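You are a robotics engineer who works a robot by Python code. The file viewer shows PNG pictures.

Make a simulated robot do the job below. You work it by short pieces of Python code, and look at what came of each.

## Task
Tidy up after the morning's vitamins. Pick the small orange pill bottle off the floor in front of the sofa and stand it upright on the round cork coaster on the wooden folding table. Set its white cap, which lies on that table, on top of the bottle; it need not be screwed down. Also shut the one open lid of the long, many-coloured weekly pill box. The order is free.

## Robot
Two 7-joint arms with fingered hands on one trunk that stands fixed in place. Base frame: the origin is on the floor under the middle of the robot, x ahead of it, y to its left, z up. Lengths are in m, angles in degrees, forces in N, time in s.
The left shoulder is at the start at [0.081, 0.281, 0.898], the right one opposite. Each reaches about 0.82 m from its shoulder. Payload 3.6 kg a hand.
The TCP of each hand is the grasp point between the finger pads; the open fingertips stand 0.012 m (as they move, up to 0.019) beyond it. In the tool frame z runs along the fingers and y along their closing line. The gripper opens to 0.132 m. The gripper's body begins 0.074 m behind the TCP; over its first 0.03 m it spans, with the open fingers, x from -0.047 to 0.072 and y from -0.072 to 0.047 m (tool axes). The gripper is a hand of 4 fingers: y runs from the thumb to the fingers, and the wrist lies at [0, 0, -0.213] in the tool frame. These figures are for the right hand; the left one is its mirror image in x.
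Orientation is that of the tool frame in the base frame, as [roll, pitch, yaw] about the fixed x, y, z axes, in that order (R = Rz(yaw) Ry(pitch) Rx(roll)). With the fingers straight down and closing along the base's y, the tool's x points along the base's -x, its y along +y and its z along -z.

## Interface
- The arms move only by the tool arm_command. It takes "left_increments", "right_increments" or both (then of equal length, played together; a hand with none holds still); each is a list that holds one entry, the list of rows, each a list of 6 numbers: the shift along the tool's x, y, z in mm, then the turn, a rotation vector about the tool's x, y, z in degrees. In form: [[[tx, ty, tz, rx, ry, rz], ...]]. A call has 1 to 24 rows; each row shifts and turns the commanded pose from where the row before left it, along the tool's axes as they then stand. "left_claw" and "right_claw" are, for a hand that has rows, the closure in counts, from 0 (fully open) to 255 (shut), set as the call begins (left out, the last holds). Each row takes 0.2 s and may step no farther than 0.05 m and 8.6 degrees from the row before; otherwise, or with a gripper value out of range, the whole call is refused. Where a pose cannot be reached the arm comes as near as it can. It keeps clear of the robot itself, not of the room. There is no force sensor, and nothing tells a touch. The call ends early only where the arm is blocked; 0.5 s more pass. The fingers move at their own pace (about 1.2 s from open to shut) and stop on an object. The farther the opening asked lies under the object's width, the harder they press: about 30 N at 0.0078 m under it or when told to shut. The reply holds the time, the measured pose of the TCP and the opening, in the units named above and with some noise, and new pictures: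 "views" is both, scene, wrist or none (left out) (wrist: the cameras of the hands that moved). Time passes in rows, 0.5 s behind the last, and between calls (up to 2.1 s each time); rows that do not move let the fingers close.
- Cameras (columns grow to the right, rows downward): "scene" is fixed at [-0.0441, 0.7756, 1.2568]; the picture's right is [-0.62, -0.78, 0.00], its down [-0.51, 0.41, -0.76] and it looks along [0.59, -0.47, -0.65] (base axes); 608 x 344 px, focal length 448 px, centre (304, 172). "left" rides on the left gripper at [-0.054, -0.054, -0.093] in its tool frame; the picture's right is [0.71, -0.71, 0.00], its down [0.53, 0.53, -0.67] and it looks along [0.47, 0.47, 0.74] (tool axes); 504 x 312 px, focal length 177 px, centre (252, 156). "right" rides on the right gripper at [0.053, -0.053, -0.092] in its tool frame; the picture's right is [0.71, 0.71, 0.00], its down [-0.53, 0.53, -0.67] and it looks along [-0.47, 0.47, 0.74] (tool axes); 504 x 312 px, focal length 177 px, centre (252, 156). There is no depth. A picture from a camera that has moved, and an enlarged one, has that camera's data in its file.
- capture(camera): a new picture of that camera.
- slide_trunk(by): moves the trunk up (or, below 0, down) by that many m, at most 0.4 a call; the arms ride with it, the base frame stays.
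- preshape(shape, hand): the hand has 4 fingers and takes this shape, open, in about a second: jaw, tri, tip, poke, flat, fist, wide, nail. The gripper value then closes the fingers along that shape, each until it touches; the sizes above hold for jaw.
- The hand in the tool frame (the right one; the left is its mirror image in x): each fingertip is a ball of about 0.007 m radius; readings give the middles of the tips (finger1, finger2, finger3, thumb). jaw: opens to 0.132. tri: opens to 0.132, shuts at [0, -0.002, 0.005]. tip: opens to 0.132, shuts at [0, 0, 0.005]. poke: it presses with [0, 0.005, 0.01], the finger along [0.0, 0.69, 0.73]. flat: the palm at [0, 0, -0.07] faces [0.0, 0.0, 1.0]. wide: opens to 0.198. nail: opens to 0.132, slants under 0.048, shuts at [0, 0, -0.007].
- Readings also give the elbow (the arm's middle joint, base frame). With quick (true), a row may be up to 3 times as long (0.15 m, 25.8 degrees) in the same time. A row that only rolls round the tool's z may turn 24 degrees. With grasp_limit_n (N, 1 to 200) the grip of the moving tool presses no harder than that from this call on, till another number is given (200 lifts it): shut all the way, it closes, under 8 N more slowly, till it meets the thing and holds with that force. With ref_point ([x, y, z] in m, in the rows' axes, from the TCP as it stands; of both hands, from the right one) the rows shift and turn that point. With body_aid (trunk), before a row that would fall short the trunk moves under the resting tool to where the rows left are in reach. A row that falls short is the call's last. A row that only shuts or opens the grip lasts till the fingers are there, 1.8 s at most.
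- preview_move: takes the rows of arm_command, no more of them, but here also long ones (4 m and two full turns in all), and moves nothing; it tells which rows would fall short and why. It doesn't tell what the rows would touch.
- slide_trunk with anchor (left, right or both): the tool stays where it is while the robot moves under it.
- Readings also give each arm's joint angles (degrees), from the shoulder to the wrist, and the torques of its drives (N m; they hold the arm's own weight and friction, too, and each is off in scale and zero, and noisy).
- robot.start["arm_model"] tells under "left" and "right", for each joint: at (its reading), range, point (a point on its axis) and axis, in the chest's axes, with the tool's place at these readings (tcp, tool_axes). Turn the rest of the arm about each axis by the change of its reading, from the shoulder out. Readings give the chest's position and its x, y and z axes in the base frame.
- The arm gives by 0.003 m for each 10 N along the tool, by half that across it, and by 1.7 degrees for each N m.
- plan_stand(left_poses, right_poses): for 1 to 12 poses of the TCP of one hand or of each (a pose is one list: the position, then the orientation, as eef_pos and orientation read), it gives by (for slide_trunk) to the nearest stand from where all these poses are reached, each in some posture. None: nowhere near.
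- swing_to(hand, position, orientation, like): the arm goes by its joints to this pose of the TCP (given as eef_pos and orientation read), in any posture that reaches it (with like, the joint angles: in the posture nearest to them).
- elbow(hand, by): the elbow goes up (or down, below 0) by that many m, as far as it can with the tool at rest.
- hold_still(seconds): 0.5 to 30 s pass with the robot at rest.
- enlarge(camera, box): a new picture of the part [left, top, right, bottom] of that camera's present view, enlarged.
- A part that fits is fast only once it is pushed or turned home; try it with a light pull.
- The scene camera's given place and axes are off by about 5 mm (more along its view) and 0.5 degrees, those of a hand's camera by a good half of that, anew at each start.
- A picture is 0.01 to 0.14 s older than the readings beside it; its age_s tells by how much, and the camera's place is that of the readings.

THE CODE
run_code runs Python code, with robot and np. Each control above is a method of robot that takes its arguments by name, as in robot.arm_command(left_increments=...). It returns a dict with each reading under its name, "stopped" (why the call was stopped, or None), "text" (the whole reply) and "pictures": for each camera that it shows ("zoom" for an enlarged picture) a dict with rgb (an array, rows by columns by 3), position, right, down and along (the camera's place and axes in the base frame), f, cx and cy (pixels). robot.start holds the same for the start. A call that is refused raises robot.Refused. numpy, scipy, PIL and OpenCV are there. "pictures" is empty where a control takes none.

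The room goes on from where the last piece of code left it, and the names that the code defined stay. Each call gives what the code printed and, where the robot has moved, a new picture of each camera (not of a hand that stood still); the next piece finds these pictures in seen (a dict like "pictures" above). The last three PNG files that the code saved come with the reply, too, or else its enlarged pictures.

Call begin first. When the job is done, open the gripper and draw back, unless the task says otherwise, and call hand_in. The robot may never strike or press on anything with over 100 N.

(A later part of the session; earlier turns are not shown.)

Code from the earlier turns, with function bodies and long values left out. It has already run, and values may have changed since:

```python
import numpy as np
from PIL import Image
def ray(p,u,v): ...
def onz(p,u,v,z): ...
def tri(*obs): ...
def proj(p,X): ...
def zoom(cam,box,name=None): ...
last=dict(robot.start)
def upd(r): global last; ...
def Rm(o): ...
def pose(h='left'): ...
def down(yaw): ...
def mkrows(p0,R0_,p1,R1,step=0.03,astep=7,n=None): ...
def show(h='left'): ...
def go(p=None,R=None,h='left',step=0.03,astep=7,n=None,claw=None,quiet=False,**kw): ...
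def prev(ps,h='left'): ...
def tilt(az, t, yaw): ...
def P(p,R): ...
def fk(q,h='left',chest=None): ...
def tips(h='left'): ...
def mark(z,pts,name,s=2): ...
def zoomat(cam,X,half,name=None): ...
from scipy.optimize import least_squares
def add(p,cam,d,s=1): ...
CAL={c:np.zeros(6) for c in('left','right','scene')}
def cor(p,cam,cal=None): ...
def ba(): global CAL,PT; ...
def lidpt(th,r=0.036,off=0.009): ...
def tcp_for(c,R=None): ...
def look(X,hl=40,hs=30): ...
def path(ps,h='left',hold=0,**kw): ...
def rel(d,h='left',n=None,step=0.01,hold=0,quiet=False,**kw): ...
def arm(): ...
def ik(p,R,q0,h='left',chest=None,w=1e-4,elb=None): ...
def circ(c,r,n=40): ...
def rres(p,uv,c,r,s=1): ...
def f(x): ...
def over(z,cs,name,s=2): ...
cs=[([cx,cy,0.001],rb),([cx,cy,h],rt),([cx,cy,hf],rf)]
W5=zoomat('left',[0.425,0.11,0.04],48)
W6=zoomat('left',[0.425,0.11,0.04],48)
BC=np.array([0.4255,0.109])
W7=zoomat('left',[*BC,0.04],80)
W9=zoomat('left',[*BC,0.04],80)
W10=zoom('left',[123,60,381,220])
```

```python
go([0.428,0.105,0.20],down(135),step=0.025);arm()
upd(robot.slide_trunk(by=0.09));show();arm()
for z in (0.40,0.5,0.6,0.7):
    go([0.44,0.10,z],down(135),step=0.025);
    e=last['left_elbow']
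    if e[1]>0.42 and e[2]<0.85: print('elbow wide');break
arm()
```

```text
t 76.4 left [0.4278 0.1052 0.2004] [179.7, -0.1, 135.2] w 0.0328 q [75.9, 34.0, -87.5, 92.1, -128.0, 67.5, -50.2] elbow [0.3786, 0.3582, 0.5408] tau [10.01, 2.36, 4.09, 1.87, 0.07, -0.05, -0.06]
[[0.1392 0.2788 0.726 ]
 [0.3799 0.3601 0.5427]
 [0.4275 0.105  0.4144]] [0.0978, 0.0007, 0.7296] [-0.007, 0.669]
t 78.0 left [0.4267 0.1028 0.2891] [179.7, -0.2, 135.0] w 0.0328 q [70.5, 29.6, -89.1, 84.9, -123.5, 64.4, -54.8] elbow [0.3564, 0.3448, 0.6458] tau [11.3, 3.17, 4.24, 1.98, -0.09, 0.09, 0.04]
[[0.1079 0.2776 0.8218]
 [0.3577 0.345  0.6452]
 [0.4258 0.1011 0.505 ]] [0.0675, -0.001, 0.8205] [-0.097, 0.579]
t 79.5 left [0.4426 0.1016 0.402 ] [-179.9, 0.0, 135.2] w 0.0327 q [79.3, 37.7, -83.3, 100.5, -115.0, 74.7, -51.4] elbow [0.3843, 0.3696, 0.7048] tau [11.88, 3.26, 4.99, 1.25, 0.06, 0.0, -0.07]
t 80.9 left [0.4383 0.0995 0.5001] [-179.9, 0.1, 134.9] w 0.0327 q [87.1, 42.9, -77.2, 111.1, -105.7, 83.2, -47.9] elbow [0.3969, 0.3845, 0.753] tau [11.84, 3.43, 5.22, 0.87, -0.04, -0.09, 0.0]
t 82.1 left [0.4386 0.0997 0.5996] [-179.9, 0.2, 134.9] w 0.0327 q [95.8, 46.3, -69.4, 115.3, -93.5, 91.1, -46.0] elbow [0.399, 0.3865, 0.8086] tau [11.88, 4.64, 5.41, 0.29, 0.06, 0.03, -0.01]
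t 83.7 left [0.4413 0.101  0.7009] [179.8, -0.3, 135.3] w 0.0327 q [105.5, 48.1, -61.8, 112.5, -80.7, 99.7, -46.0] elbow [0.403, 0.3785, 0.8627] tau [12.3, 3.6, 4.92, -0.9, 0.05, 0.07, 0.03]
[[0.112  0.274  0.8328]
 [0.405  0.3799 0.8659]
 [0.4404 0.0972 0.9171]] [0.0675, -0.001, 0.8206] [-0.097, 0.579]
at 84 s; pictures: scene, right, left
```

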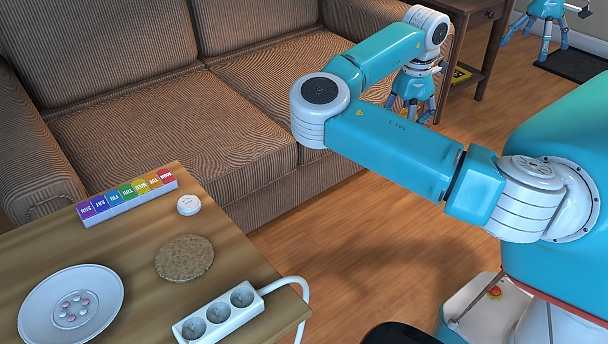

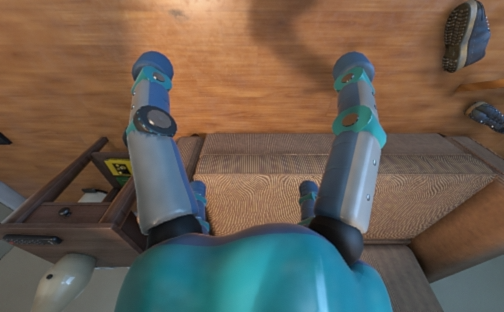

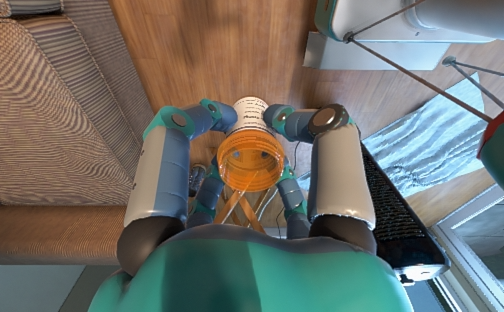

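```python
CO=np.array([0.4536,0.6318])
prev([([0.45,0.2,0.78],down(135)),([0.45,0.45,0.78],down(145)),([*CO,0.77],down(155)),([*CO,0.68],down(155)),([0.564,0.571,0.70],down(155)),([0.564,0.571,0.645],down(155))])
go([0.45,0.2,0.78],down(135),step=0.025)
go([0.45,0.45,0.78],down(145),step=0.025);arm()
```

```text
every row is in reach
left fingertips at the last pose, as now bent (base frame): [[0.584, 0.561, 0.639], [0.573, 0.588, 0.639], [0.546, 0.579, 0.639], [0.555, 0.55, 0.639]]
t 85.4 left [0.4492 0.1984 0.7789] [-179.9, -0.1, 135.0] w 0.0326 q [110.4, 66.9, -58.4, 113.2, -69.1, 104.0, -59.5] elbow [0.3519, 0.4629, 0.9169] tau [11.07, 2.76, 4.83, -1.77, -0.11, 0.07, 0.0]
t 88.1 left [0.4501 0.4507 0.7779] [179.9, 0.4, 144.8] w 0.0331 q [91.9, 102.2, -52.7, 104.4, -70.6, 103.1, -95.5] elbow [0.1911, 0.5657, 0.9165] tau [7.04, 4.92, 5.18, -1.11, -0.09, 0.11, 0.03]
[[0.1111 0.2753 0.8285]
 [0.1932 0.5645 0.9166]
 [0.4481 0.4509 0.9932]] [0.0673, -0.0011, 0.8208] [-0.097, 0.579]
at 88 s; pictures: scene, left
```

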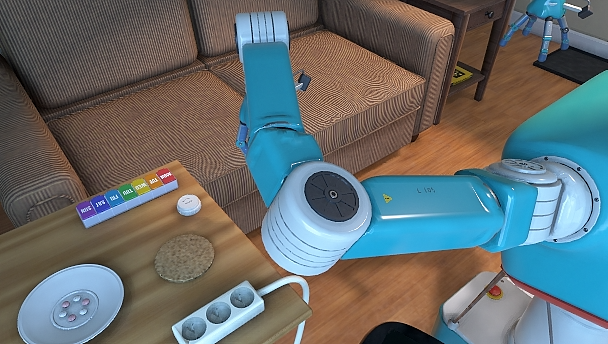

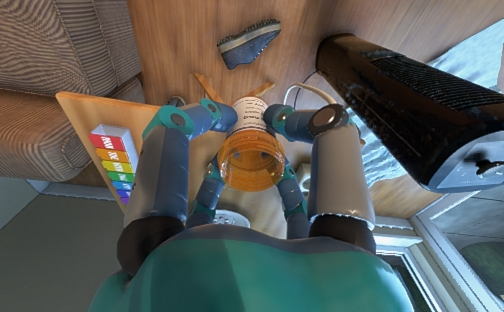

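```python
go([*CO,0.76],down(160),step=0.025);arm()
RO=tilt(90,52,225)
prev([([0.46,-0.1,0.76],tilt(90,20,180)),([0.47,0.32,0.70],RO)],h='right')
```

```text
t 90.3 left [0.453  0.6298 0.7619] [179.9, 0.0, 160.0] w 0.033 q [83.3, 105.7, -55.7, 74.3, -76.9, 101.4, -116.3] elbow [0.1736, 0.5712, 0.9171] tau [6.42, 8.61, 5.11, -0.81, -0.03, -0.04, 0.04]
[[0.11   0.2763 0.8258]
 [0.1754 0.5699 0.9134]
 [0.4515 0.6288 0.9771]] [0.0673, -0.001, 0.8208] [-0.097, 0.579]
right hand would fall short: row 2 (row 2: the arm would meet the robot's body; short by 0.035 m and 4.0 degrees; no clear posture reaches the last pose from here; it does with the tool turned by [15.0, 0.0, 0.0] degrees about the base axes; with body_aid the robot looks for a place from which the rows are in reach)
right fingertips at the last pose, as now bent (base frame): [[0.421, 0.292, 0.655], [0.42, 0.355, 0.735], [0.522, 0.355, 0.736], [0.523, 0.292, 0.655]]
at 90 s; pictures: scene, left
```

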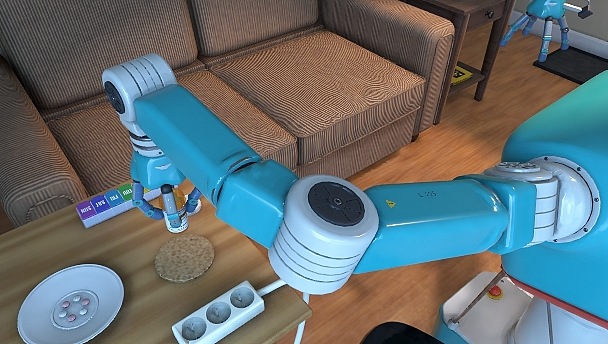

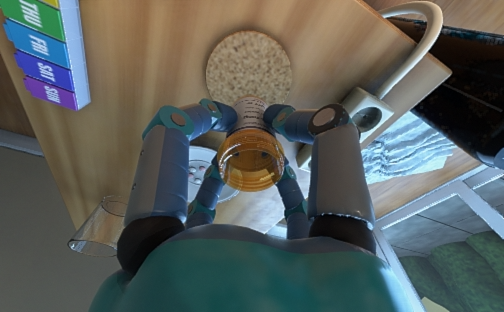

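```python
K1=zoom('left',[170,15,330,114]);mark(K1,[],'a.png')
RO=tilt(90,60,225)
r=prev([([0.48,-0.1,0.76],tilt(90,20,180)),([0.49,0.29,0.70],RO)],h='right')
if 'every row' in r['text']:
    go([0.48,-0.1,0.76],tilt(90,20,180),h='right',step=0.035)
    go([0.49,0.29,0.70],RO,h='right',step=0.03)
    upd(robot.hold_still(seconds=0.5));show()
    K2=zoomat('right',[*CO,0.69],40,'b.png')
```

```text
every row is in reach
right fingertips at the last pose, as now bent (base frame): [[0.441, 0.269, 0.652], [0.44, 0.32, 0.74], [0.542, 0.32, 0.741], [0.543, 0.268, 0.652]]
t 92.2 right [ 0.4782 -0.1014  0.7597] [160.0, 0.2, 179.9] w 0.1319 q [97.0, 53.5, -44.6, 107.5, 102.3, -94.3, -12.1] elbow [0.3876, -0.4219, 0.8412] tau [12.99, 2.29, 3.94, -0.07, 0.13, 0.29, -0.16]
t 95.7 right [0.4917 0.2895 0.7005] [129.4, 37.7, -153.3] w 0.1319 q [95.9, 1.4, -51.4, 64.7, 80.6, -47.1, -65.3] elbow [0.3903, -0.1597, 0.7514] tau [14.5, 0.99, 3.36, 2.97, 0.23, 0.61, -0.09]
t 96.2 left [0.453  0.6296 0.7621] [179.9, 0.0, 160.0] w 0.0341 q [83.5, 105.8, -55.8, 74.4, -76.9, 101.4, -116.3] elbow [0.177, 0.5709, 0.915] tau [5.94, 7.88, 5.02, -0.89, 0.0, 0.0, -0.03]
at 96 s; pictures: scene, right, a.png, b.png
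```

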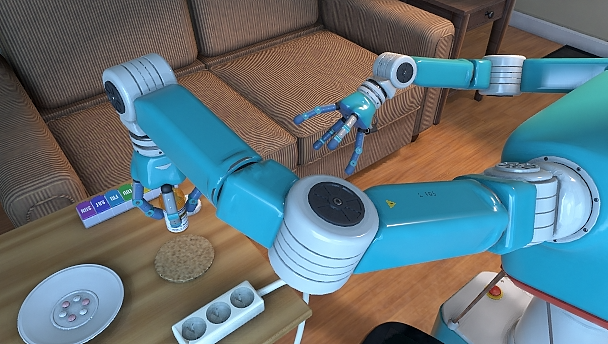

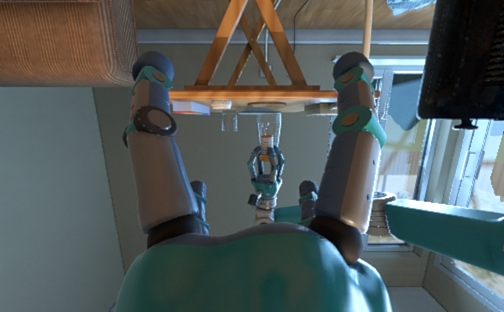

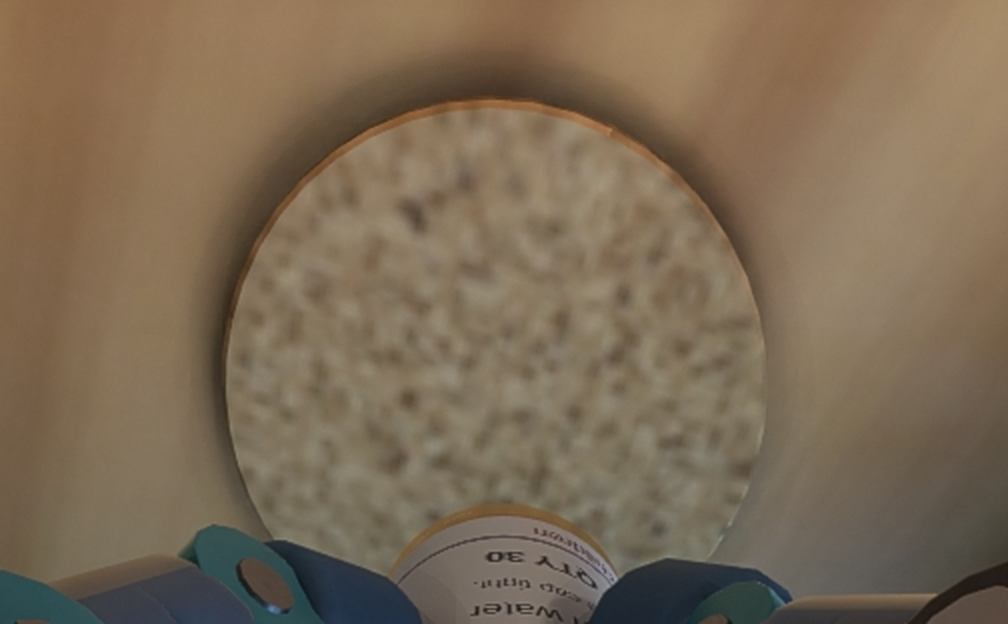

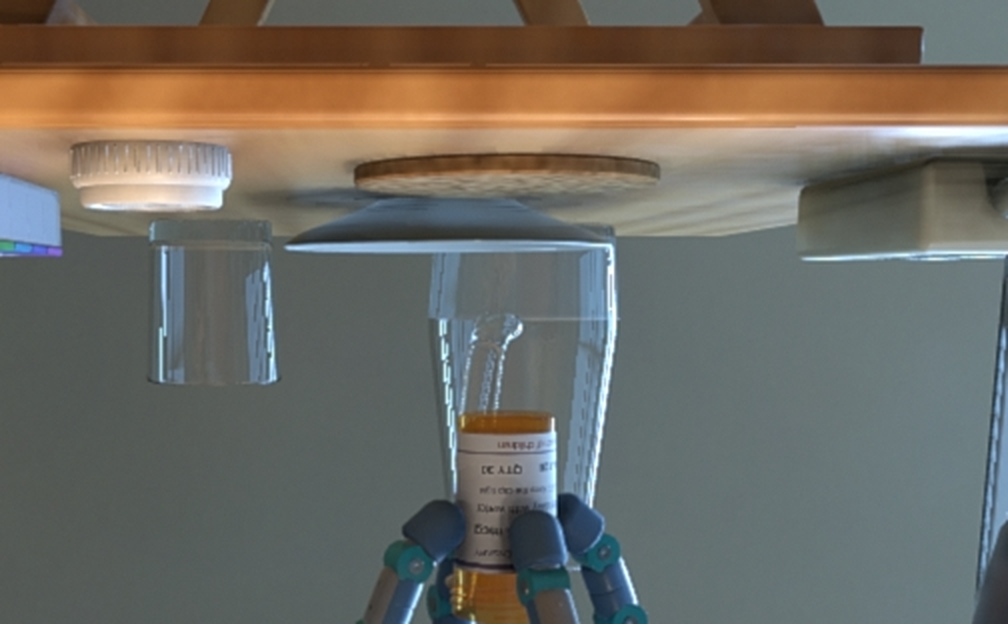

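```python
def ony(p,u,v,y):
    o,d=ray(p,u,v);return o+d*(y-o[1])/d[1]
k2=cor(K2,'right');k1=cor(K1,'left')
print('bottle bottom',ony(k2,507/2,413/2,0.630),'coaster top',ony(k2,356/2,179/2,0.632),ony(k2,660/2,179/2,0.632),'coaster bottom',ony(k2,356/2,166/2,0.632))
print('cap',[ony(k2,u/2,v/2,0.571) for u,v in((70,146),(232,148),(70,180),(232,180),(80,205),(222,205))])
for z in (0.638,0.642):
  s=least_squares(lambda x:rres(k1,[(490,108),(226,380),(766,380),(300,190),(690,200),(250,505),(738,510)],np.array([x[0],x[1],z]),x[2],2),[0.45,0.63,0.05]);print(z,s.x,s.fun*1000)
def side(X,half,name):
    z=zoomat('right',X,half);Image.fromarray(z['rgb'][::-1,::-1]).resize((1008,624),Image.LANCZOS).save(name);return cor(z,'right')
def unflip(u,v): return (1008-u)/2,(624-v)/2
```

```text
bottle bottom [0.4513 0.63   0.7185] coaster top [0.5009 0.632  0.6437] [0.4032 0.632  0.6437] coaster bottom [0.5008 0.632  0.6397]
cap [array([0.5787, 0.571 , 0.6397]), array([0.5337, 0.571 , 0.6403]), array([0.5791, 0.571 , 0.6488]), array([0.5339, 0.571 , 0.6488]), array([0.5766, 0.571 , 0.6555]), array([0.5369, 0.571 , 0.6555])]
0.638 [0.4536 0.6343 0.0508] [ 0.128  -0.3421  0.2322  0.1191 -0.2326  0.2237 -0.1283]
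0.642 [0.4541 0.6329 0.0498] [ 0.1257 -0.3358  0.2279  0.1169 -0.2283  0.2195 -0.1259]
at 96 s; pictures: none, as the robot has not moved
```

```python
CO=np.array([0.454,0.6325])
go([*CO,0.705],down(160),step=0.012)
go([*CO,0.694],down(160),step=0.004)
K3=side([*CO,0.675],26,'a.png')
K4=zoomat('scene',[*CO,0.66],30,'b.png')
```

```text
t 97.7 left [0.4543 0.6352 0.7026] [179.9, 0.0, 160.0] w 0.0343 q [76.3, 106.3, -59.4, 77.3, -74.1, 90.7, -116.6] elbow [0.1712, 0.5769, 0.9094] tau [5.91, 10.13, 5.0, -1.15, 0.02, -0.03, -0.01]
t 98.8 left [0.4544 0.6327 0.6966] [-179.6, -0.3, 160.0] w 0.0343 q [75.5, 106.2, -59.8, 77.8, -73.6, 89.8, -116.3] elbow [0.1711, 0.5742, 0.9039] tau [5.99, 10.24, 5.1, -1.27, 0.01, 0.02, -0.01]
at 99 s; pictures: scene, left, a.png, b.png
```

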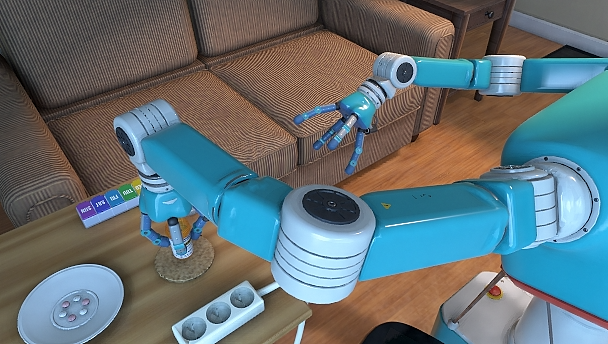

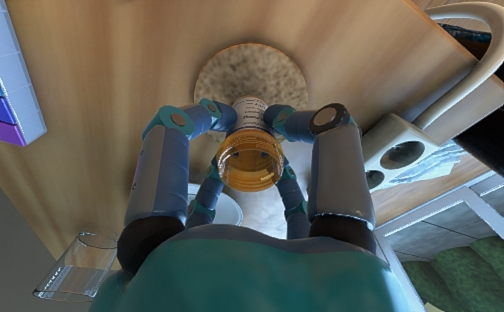

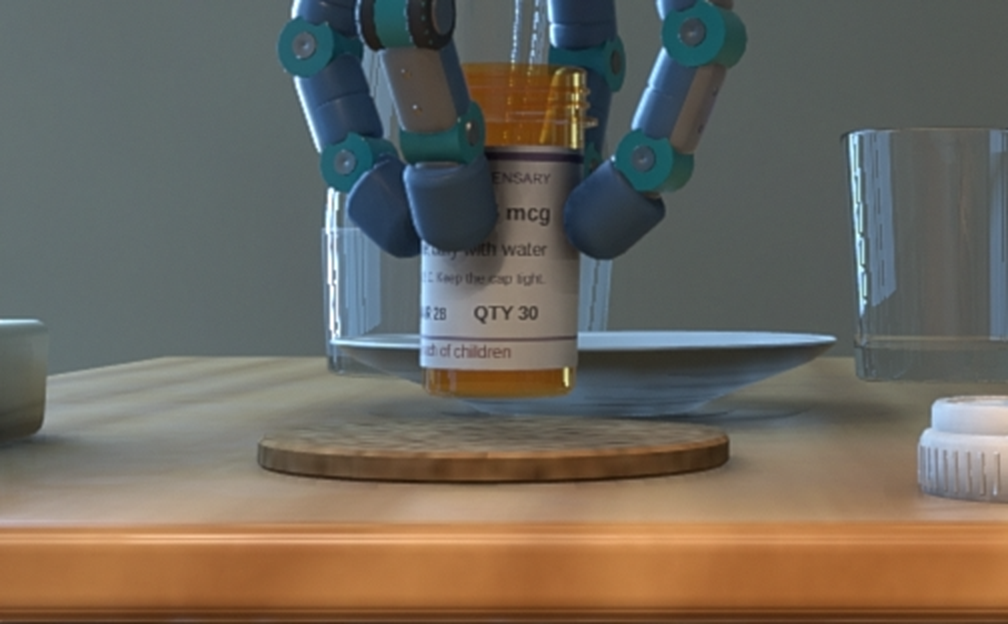

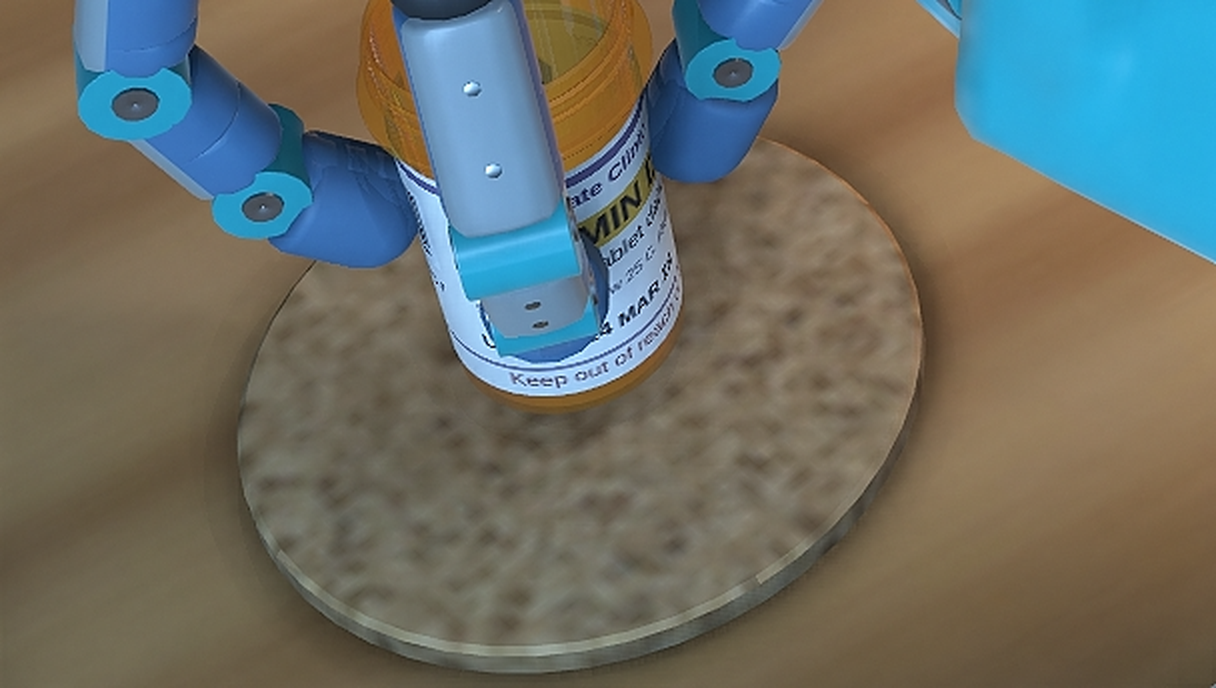

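```python
rel([0,0,-0.007],step=0.002)
rel([0,0,-0.003],step=0.001)
K5=side([*CO,0.675],26,'a.png')
K6=zoomat('scene',[*CO,0.66],30,'b.png')
```

```text
t 100.1 left [0.455  0.6326 0.6886] [-179.6, -0.2, 160.0] w 0.0343 q [74.7, 106.3, -60.2, 78.4, -73.3, 88.5, -116.2] elbow [0.1703, 0.5721, 0.9079] tau [5.75, 10.41, 5.11, -1.44, 0.0, 0.02, -0.01]
t 101.2 left [0.4549 0.6306 0.6868] [-179.5, -0.2, 160.0] w 0.0343 q [74.4, 106.3, -60.3, 78.5, -73.2, 88.1, -116.2] elbow [0.1703, 0.5721, 0.9079] tau [4.9, 9.13, 4.2, -1.45, -0.13, 0.04, -0.02]
at 101 s; pictures: scene, left, a.png, b.png
```

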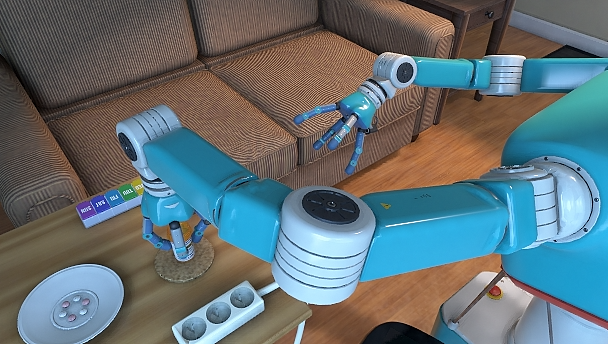

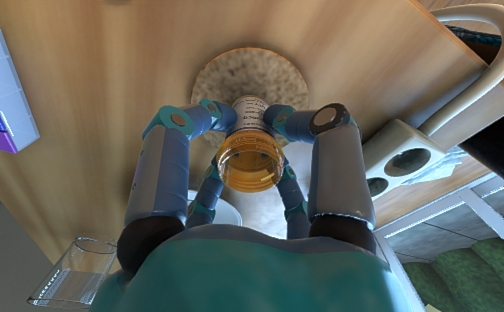

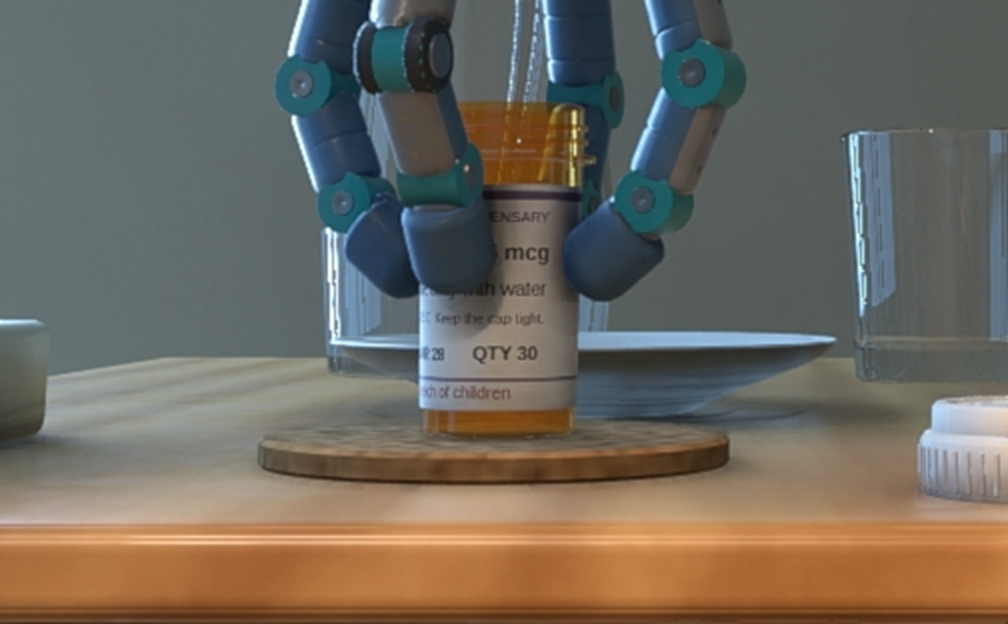

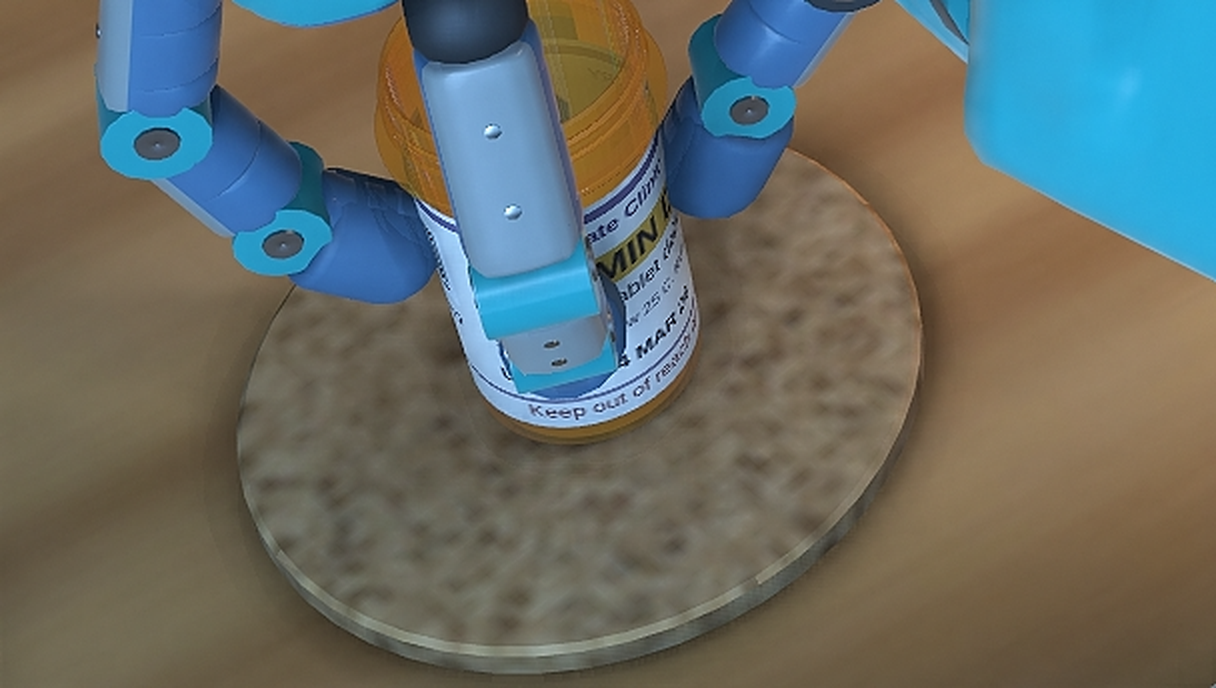

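```python
rel([0,0,-0.0012],n=2,hold=1)
K7=side([*CO,0.675],26,'a.png')
K8=zoomat('scene',[*CO,0.66],30,'b.png')
```

```text
t 102.3 left [0.4549 0.6308 0.6867] [-179.5, -0.2, 160.0] w 0.0343 q [74.4, 106.3, -60.3, 78.5, -73.1, 88.0, -116.2] elbow [0.1703, 0.5721, 0.9079] tau [4.42, 8.79, 3.65, -1.33, -0.21, -0.01, -0.01]
at 102 s; pictures: scene, a.png, b.png
```

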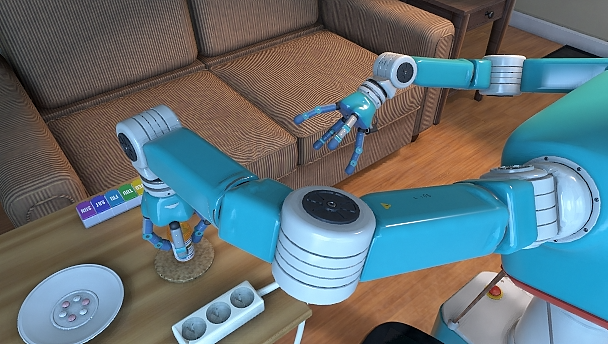

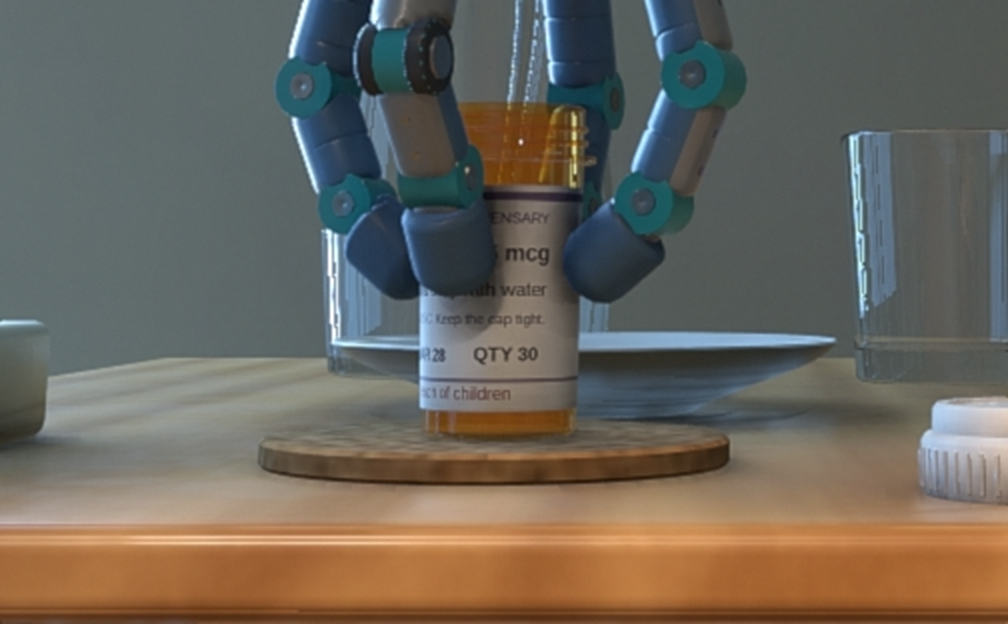

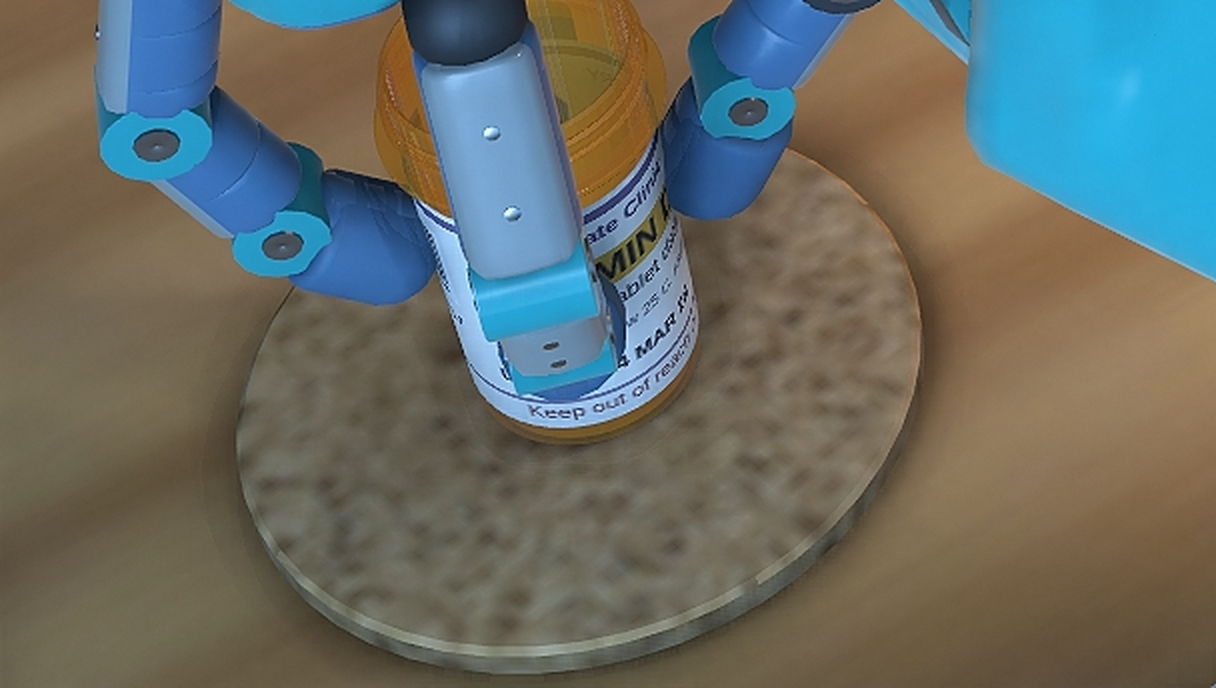

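```python
PB=pose()[0].copy()
rel([0,0,0.001],n=1)
rel([0,0,0],n=1,hold=2,left_claw=170)
rel([0,0,0],n=1,hold=2,left_claw=90)
K9=zoomat('left',[*CO,0.68],70,'c.png')
rel([0,0,0.07],step=0.012)
K10=side([*CO,0.675],26,'a.png')
K11=zoomat('left',[*CO,0.68],50,'b.png')
```

```text
t 103.0 left [0.4553 0.6307 0.6867] [-179.5, -0.3, 160.0] w 0.0345 q [74.5, 106.2, -60.3, 78.4, -73.3, 88.2, -116.1] elbow [0.1734, 0.5726, 0.9049] tau [5.16, 8.49, 4.29, -1.33, -0.11, -0.09, -0.02]
t 104.5 left [0.4538 0.632  0.6857] [-179.7, -0.2, 160.1] w 0.0434 q [74.3, 106.3, -60.3, 78.6, -73.2, 88.0, -116.1] elbow [0.1722, 0.5726, 0.9063] tau [5.96, 10.08, 5.07, -1.35, 0.0, 0.01, -0.01]
t 105.9 left [0.4538 0.632  0.6857] [-179.7, -0.2, 160.1] w 0.0843 q [74.3, 106.3, -60.3, 78.6, -73.2, 88.0, -116.1] elbow [0.1738, 0.5743, 0.9038] tau [5.82, 9.99, 5.0, -1.34, 0.0, 0.01, 0.0]
t 107.6 left [0.4543 0.6317 0.7553] [-179.7, -0.2, 160.1] w 0.0843 q [81.2, 105.0, -54.1, 73.4, -77.0, 101.2, -116.7] elbow [0.1786, 0.5724, 0.9099] tau [5.93, 8.18, 4.94, -0.99, -0.02, 0.01, 0.02]
at 108 s; pictures: scene, left, c.png, a.png, b.png
```

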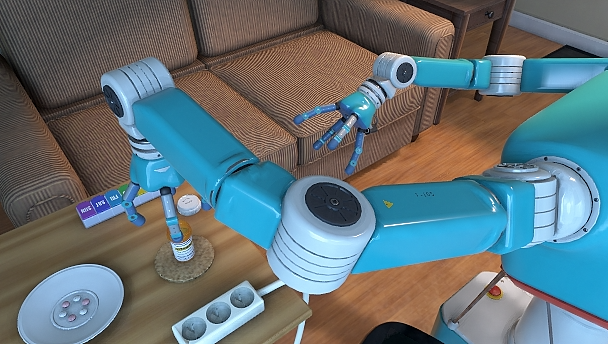

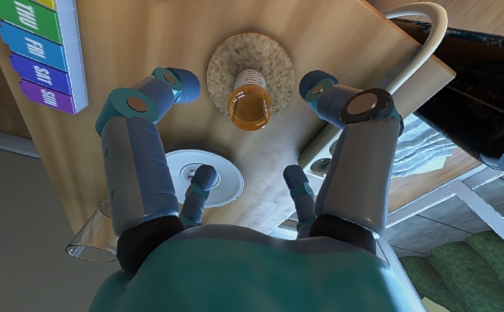

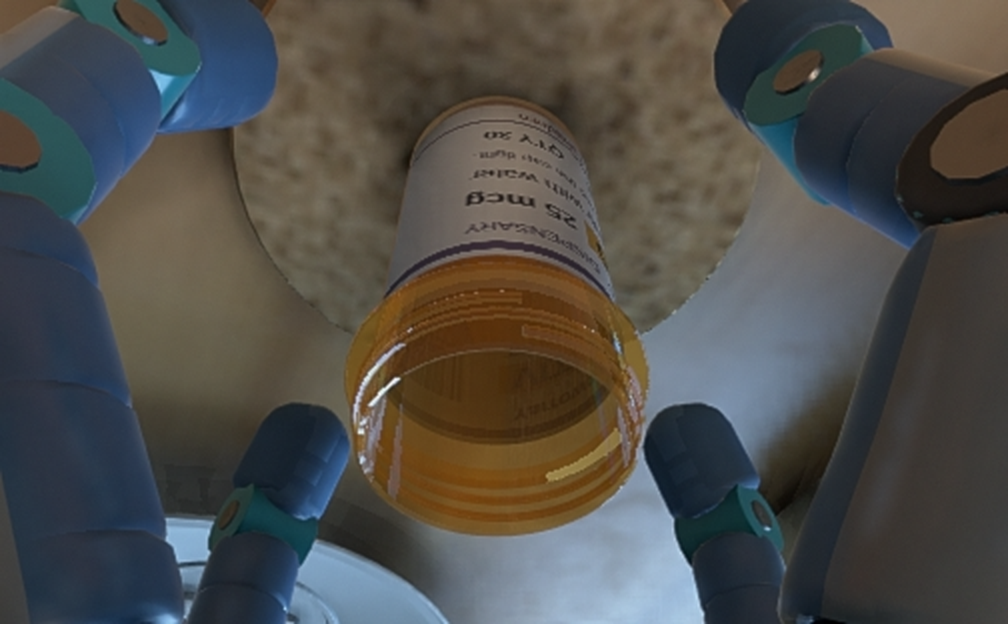

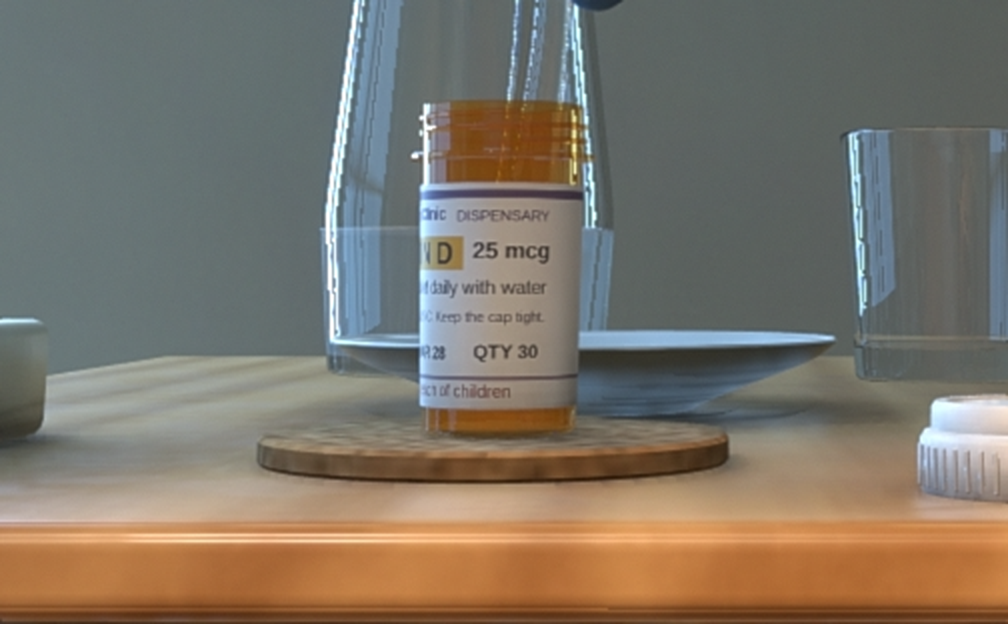

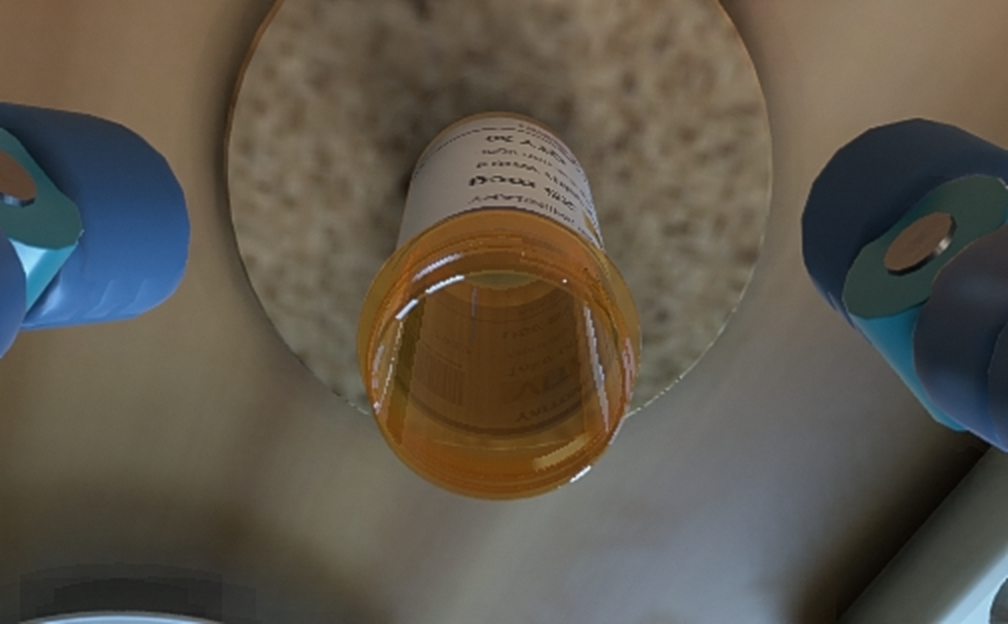

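```python
k11=cor(K11,'left');k9=cor(K9,'left')
def fitc(p,uv,z,s=2,r0=0.02):
    c=np.mean([onz(p,u/s,v/s,z) for u,v in uv],0)
    q=least_squares(lambda x:rres(p,uv,np.array([x[0],x[1],z]),x[2],s),[c[0],c[1],r0]);return q.x,np.round(q.fun*1000,1)
print('bottle rim',fitc(k11,[(500,499),(372,390),(630,390),(420,470),(580,472)],0.7135))
print('bottle base',fitc(k11,[(497,112),(440,133),(555,133),(415,175),(582,175)],0.6455))
go([0.563,0.571,0.755],down(135),step=0.025)
go([0.563,0.571,0.70],down(135),step=0.015,claw=110);arm()
M1=zoomat('left',[0.563,0.571,0.65],45,'a.png')
M2=side([0.56,0.571,0.665],26,'b.png')
```

```text
bottle rim (array([0.4534, 0.6289, 0.0174]), array([ 0.3,  0.1,  0. , -0.2, -0.2]))
bottle base (array([0.4537, 0.6289, 0.0158]), array([-0.1,  0.1, -0. , -0.1,  0. ]))
t 109.0 left [0.5649 0.5716 0.7563] [179.8, -0.2, 134.8] w 0.0843 q [94.4, 81.9, -53.3, 56.0, -92.3, 108.1, -138.0] elbow [0.2934, 0.5315, 0.8791] tau [10.26, 6.32, 4.08, 0.37, -0.09, -0.07, -0.06]
t 110.3 left [0.5625 0.5692 0.6991] [-179.8, 0.3, 134.9] w 0.0752 q [87.3, 84.3, -56.4, 62.1, -87.0, 99.3, -135.4] elbow [0.2802, 0.5374, 0.8648] tau [10.05, 8.41, 4.81, -0.25, 0.01, 0.03, 0.01]
[[0.111  0.2759 0.8261]
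 [0.2769 0.5386 0.866 ]
 [0.5606 0.5695 0.9143]] [0.0677, -0.001, 0.82] [-0.098, 0.578]
at 110 s; pictures: scene, left, a.png, b.png
```

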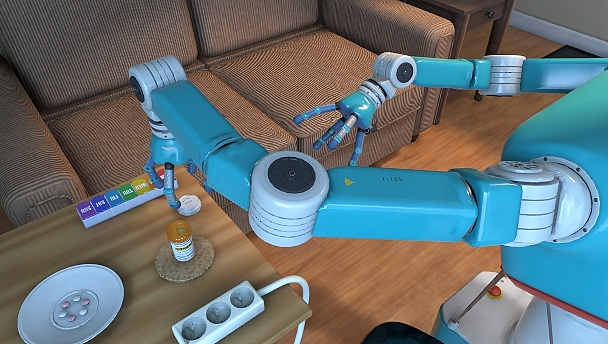

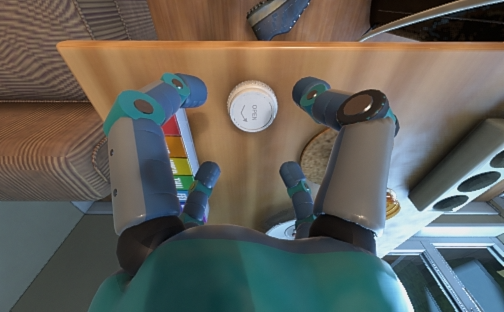

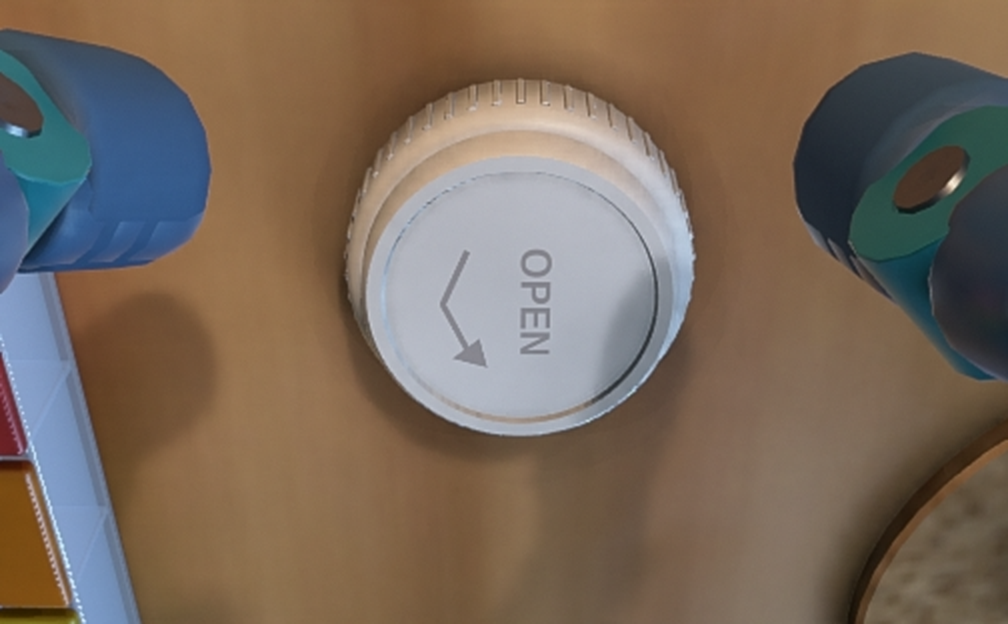

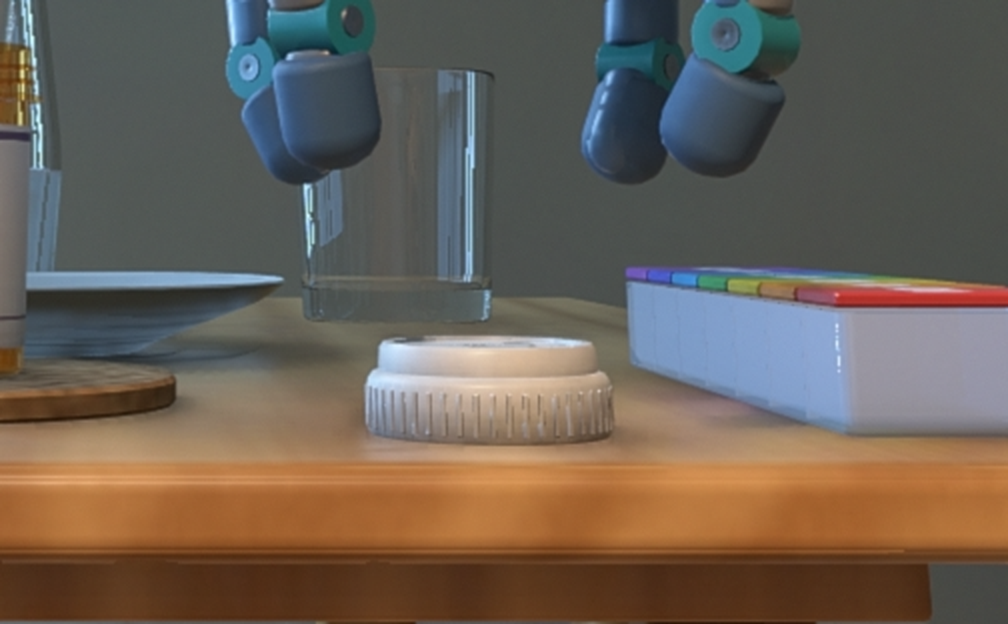

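```python
CAL['left'][:3]+=np.array([0,0.0022,-0.0024])
k11=cor(K11,'left');m1=cor(M1,'left');k9=cor(K9,'left')
print('bottle rim',fitc(k11,[(500,499),(372,390),(630,390),(420,470),(580,472)],0.7135))
print('bottle base',fitc(k11,[(497,112),(440,133),(555,133),(415,175),(582,175)],0.6455))
print('bottle rim k9',fitc(k9,[(497,536),(356,450),(640,450),(400,505),(595,508)],0.7135))
c,e=fitc(m1,[(520,171),(383,292),(659,292),(520,422),(425,205),(615,205)],0.655);print('cap top ring',c,e)
print('cap bottom',fitc(m1,[(518,78),(430,103),(608,103),(375,160),(663,160)],0.640))
CP=c[:2]
go([*CP,0.672],down(135),step=0.008,claw=130)
go([*CP,0.660],down(135),step=0.004)
M3=zoomat('left',[*CP,0.65],60,'a.png')
M4=side([0.56,0.571,0.665],26,'b.png')
```

```text
bottle rim (array([0.4526, 0.6305, 0.0179]), array([ 0.3,  0.1,  0. , -0.2, -0.2]))
bottle base (array([0.4532, 0.6301, 0.0161]), array([-0.1,  0.1, -0. , -0.1,  0. ]))
bottle rim k9 (array([0.4522, 0.6318, 0.0183]), array([ 0.4,  0.2,  0. , -0.4, -0.2]))
cap top ring [0.5581 0.5711 0.0175] [-0.  -0.1  0.   0.   0.1 -0. ]
cap bottom (array([0.5583, 0.57  , 0.022 ]), array([ 0.,  0., -0., -0.,  0.]))
t 111.5 left [0.5583 0.5722 0.6717] [179.9, 0.1, 135.2] w 0.0642 q [83.2, 85.3, -56.5, 64.7, -86.2, 95.3, -134.3] elbow [0.2674, 0.5466, 0.8577] tau [10.05, 9.26, 5.03, -0.33, 0.1, 0.11, -0.05]
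t 112.4 left [0.5573 0.5703 0.6601] [179.9, 0.2, 135.2] w 0.0644 q [81.8, 85.1, -56.6, 65.5, -86.0, 93.8, -133.8] elbow [0.2696, 0.5468, 0.8522] tau [9.32, 9.17, 4.9, -0.17, 0.02, -0.01, 0.02]
at 112 s; pictures: scene, left, a.png, b.png
```

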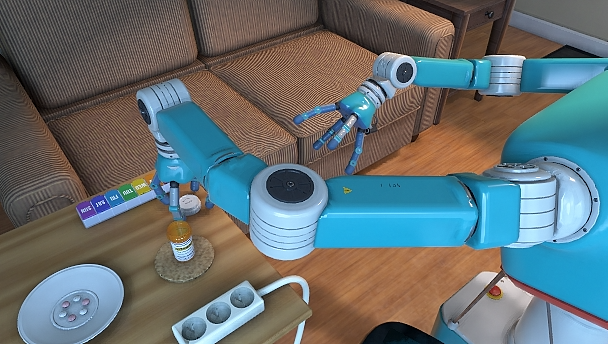

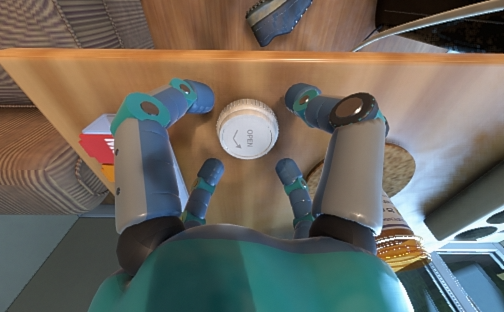

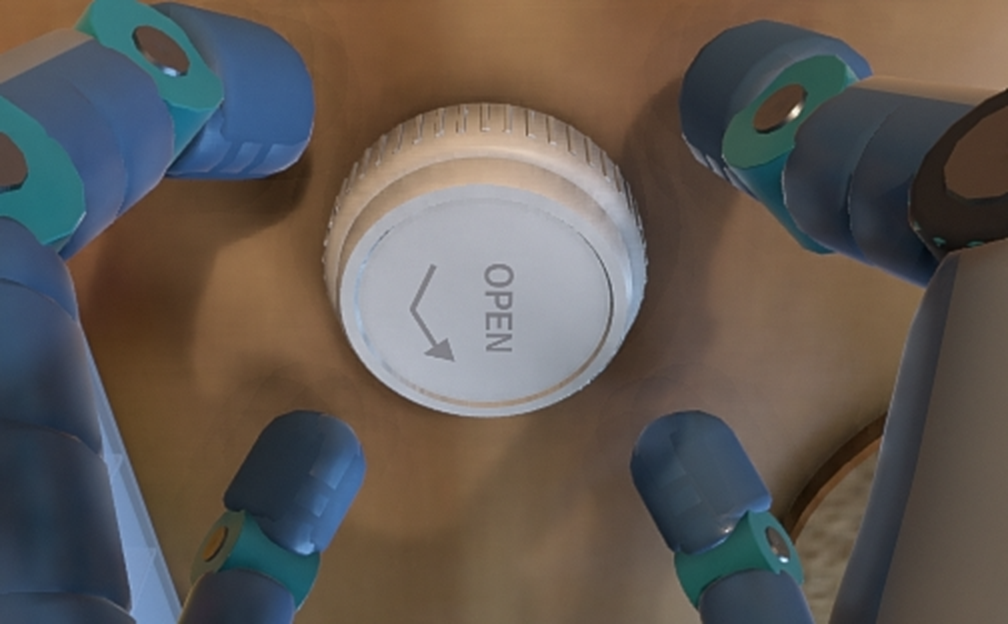

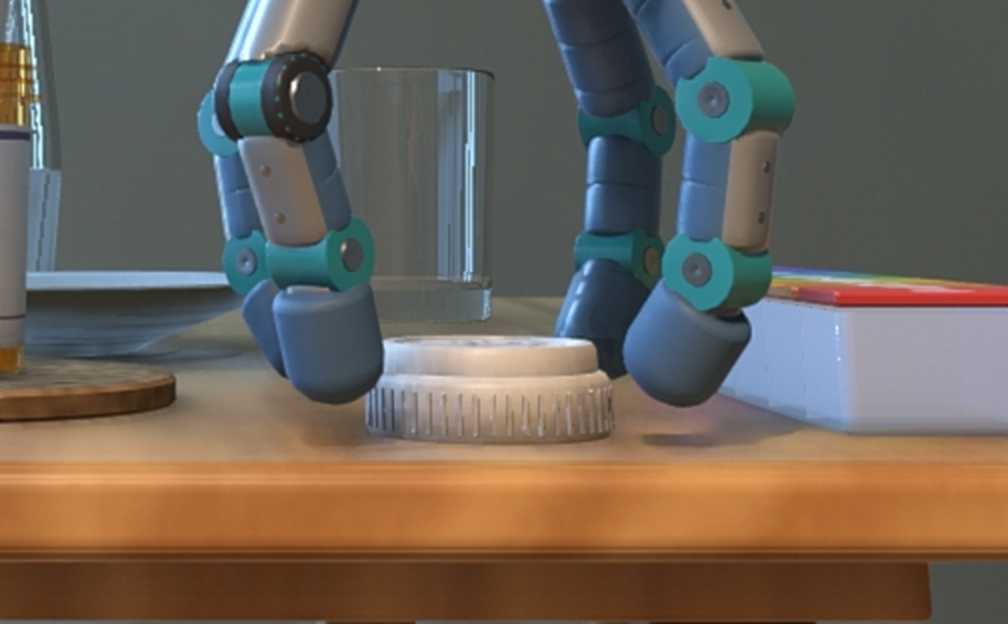

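```python
m3=cor(M3,'left');print(fitc(m3,[(484,198),(355,305),(612,300),(484,406),(385,235),(583,232)],0.655))
rel([0.0015,0.0003,-0.0055],step=0.002,left_claw=150,hold=1)
M5=zoomat('left',[*CP,0.65],60,'a.png')
M6=side([0.56,0.571,0.665],26,'b.png')
```

```text
(array([0.5582, 0.5707, 0.0177]), array([-0.1,  0.1, -0.2,  0. , -0.1,  0.3]))
t 113.6 left [0.5591 0.5692 0.655 ] [-180.0, 0.1, 135.2] w 0.0531 q [81.3, 84.8, -56.6, 65.5, -86.1, 93.2, -133.7] elbow [0.2699, 0.5488, 0.852] tau [9.85, 8.97, 4.84, -0.31, -0.01, 0.01, -0.01]
at 114 s; pictures: scene, left, a.png, b.png
```

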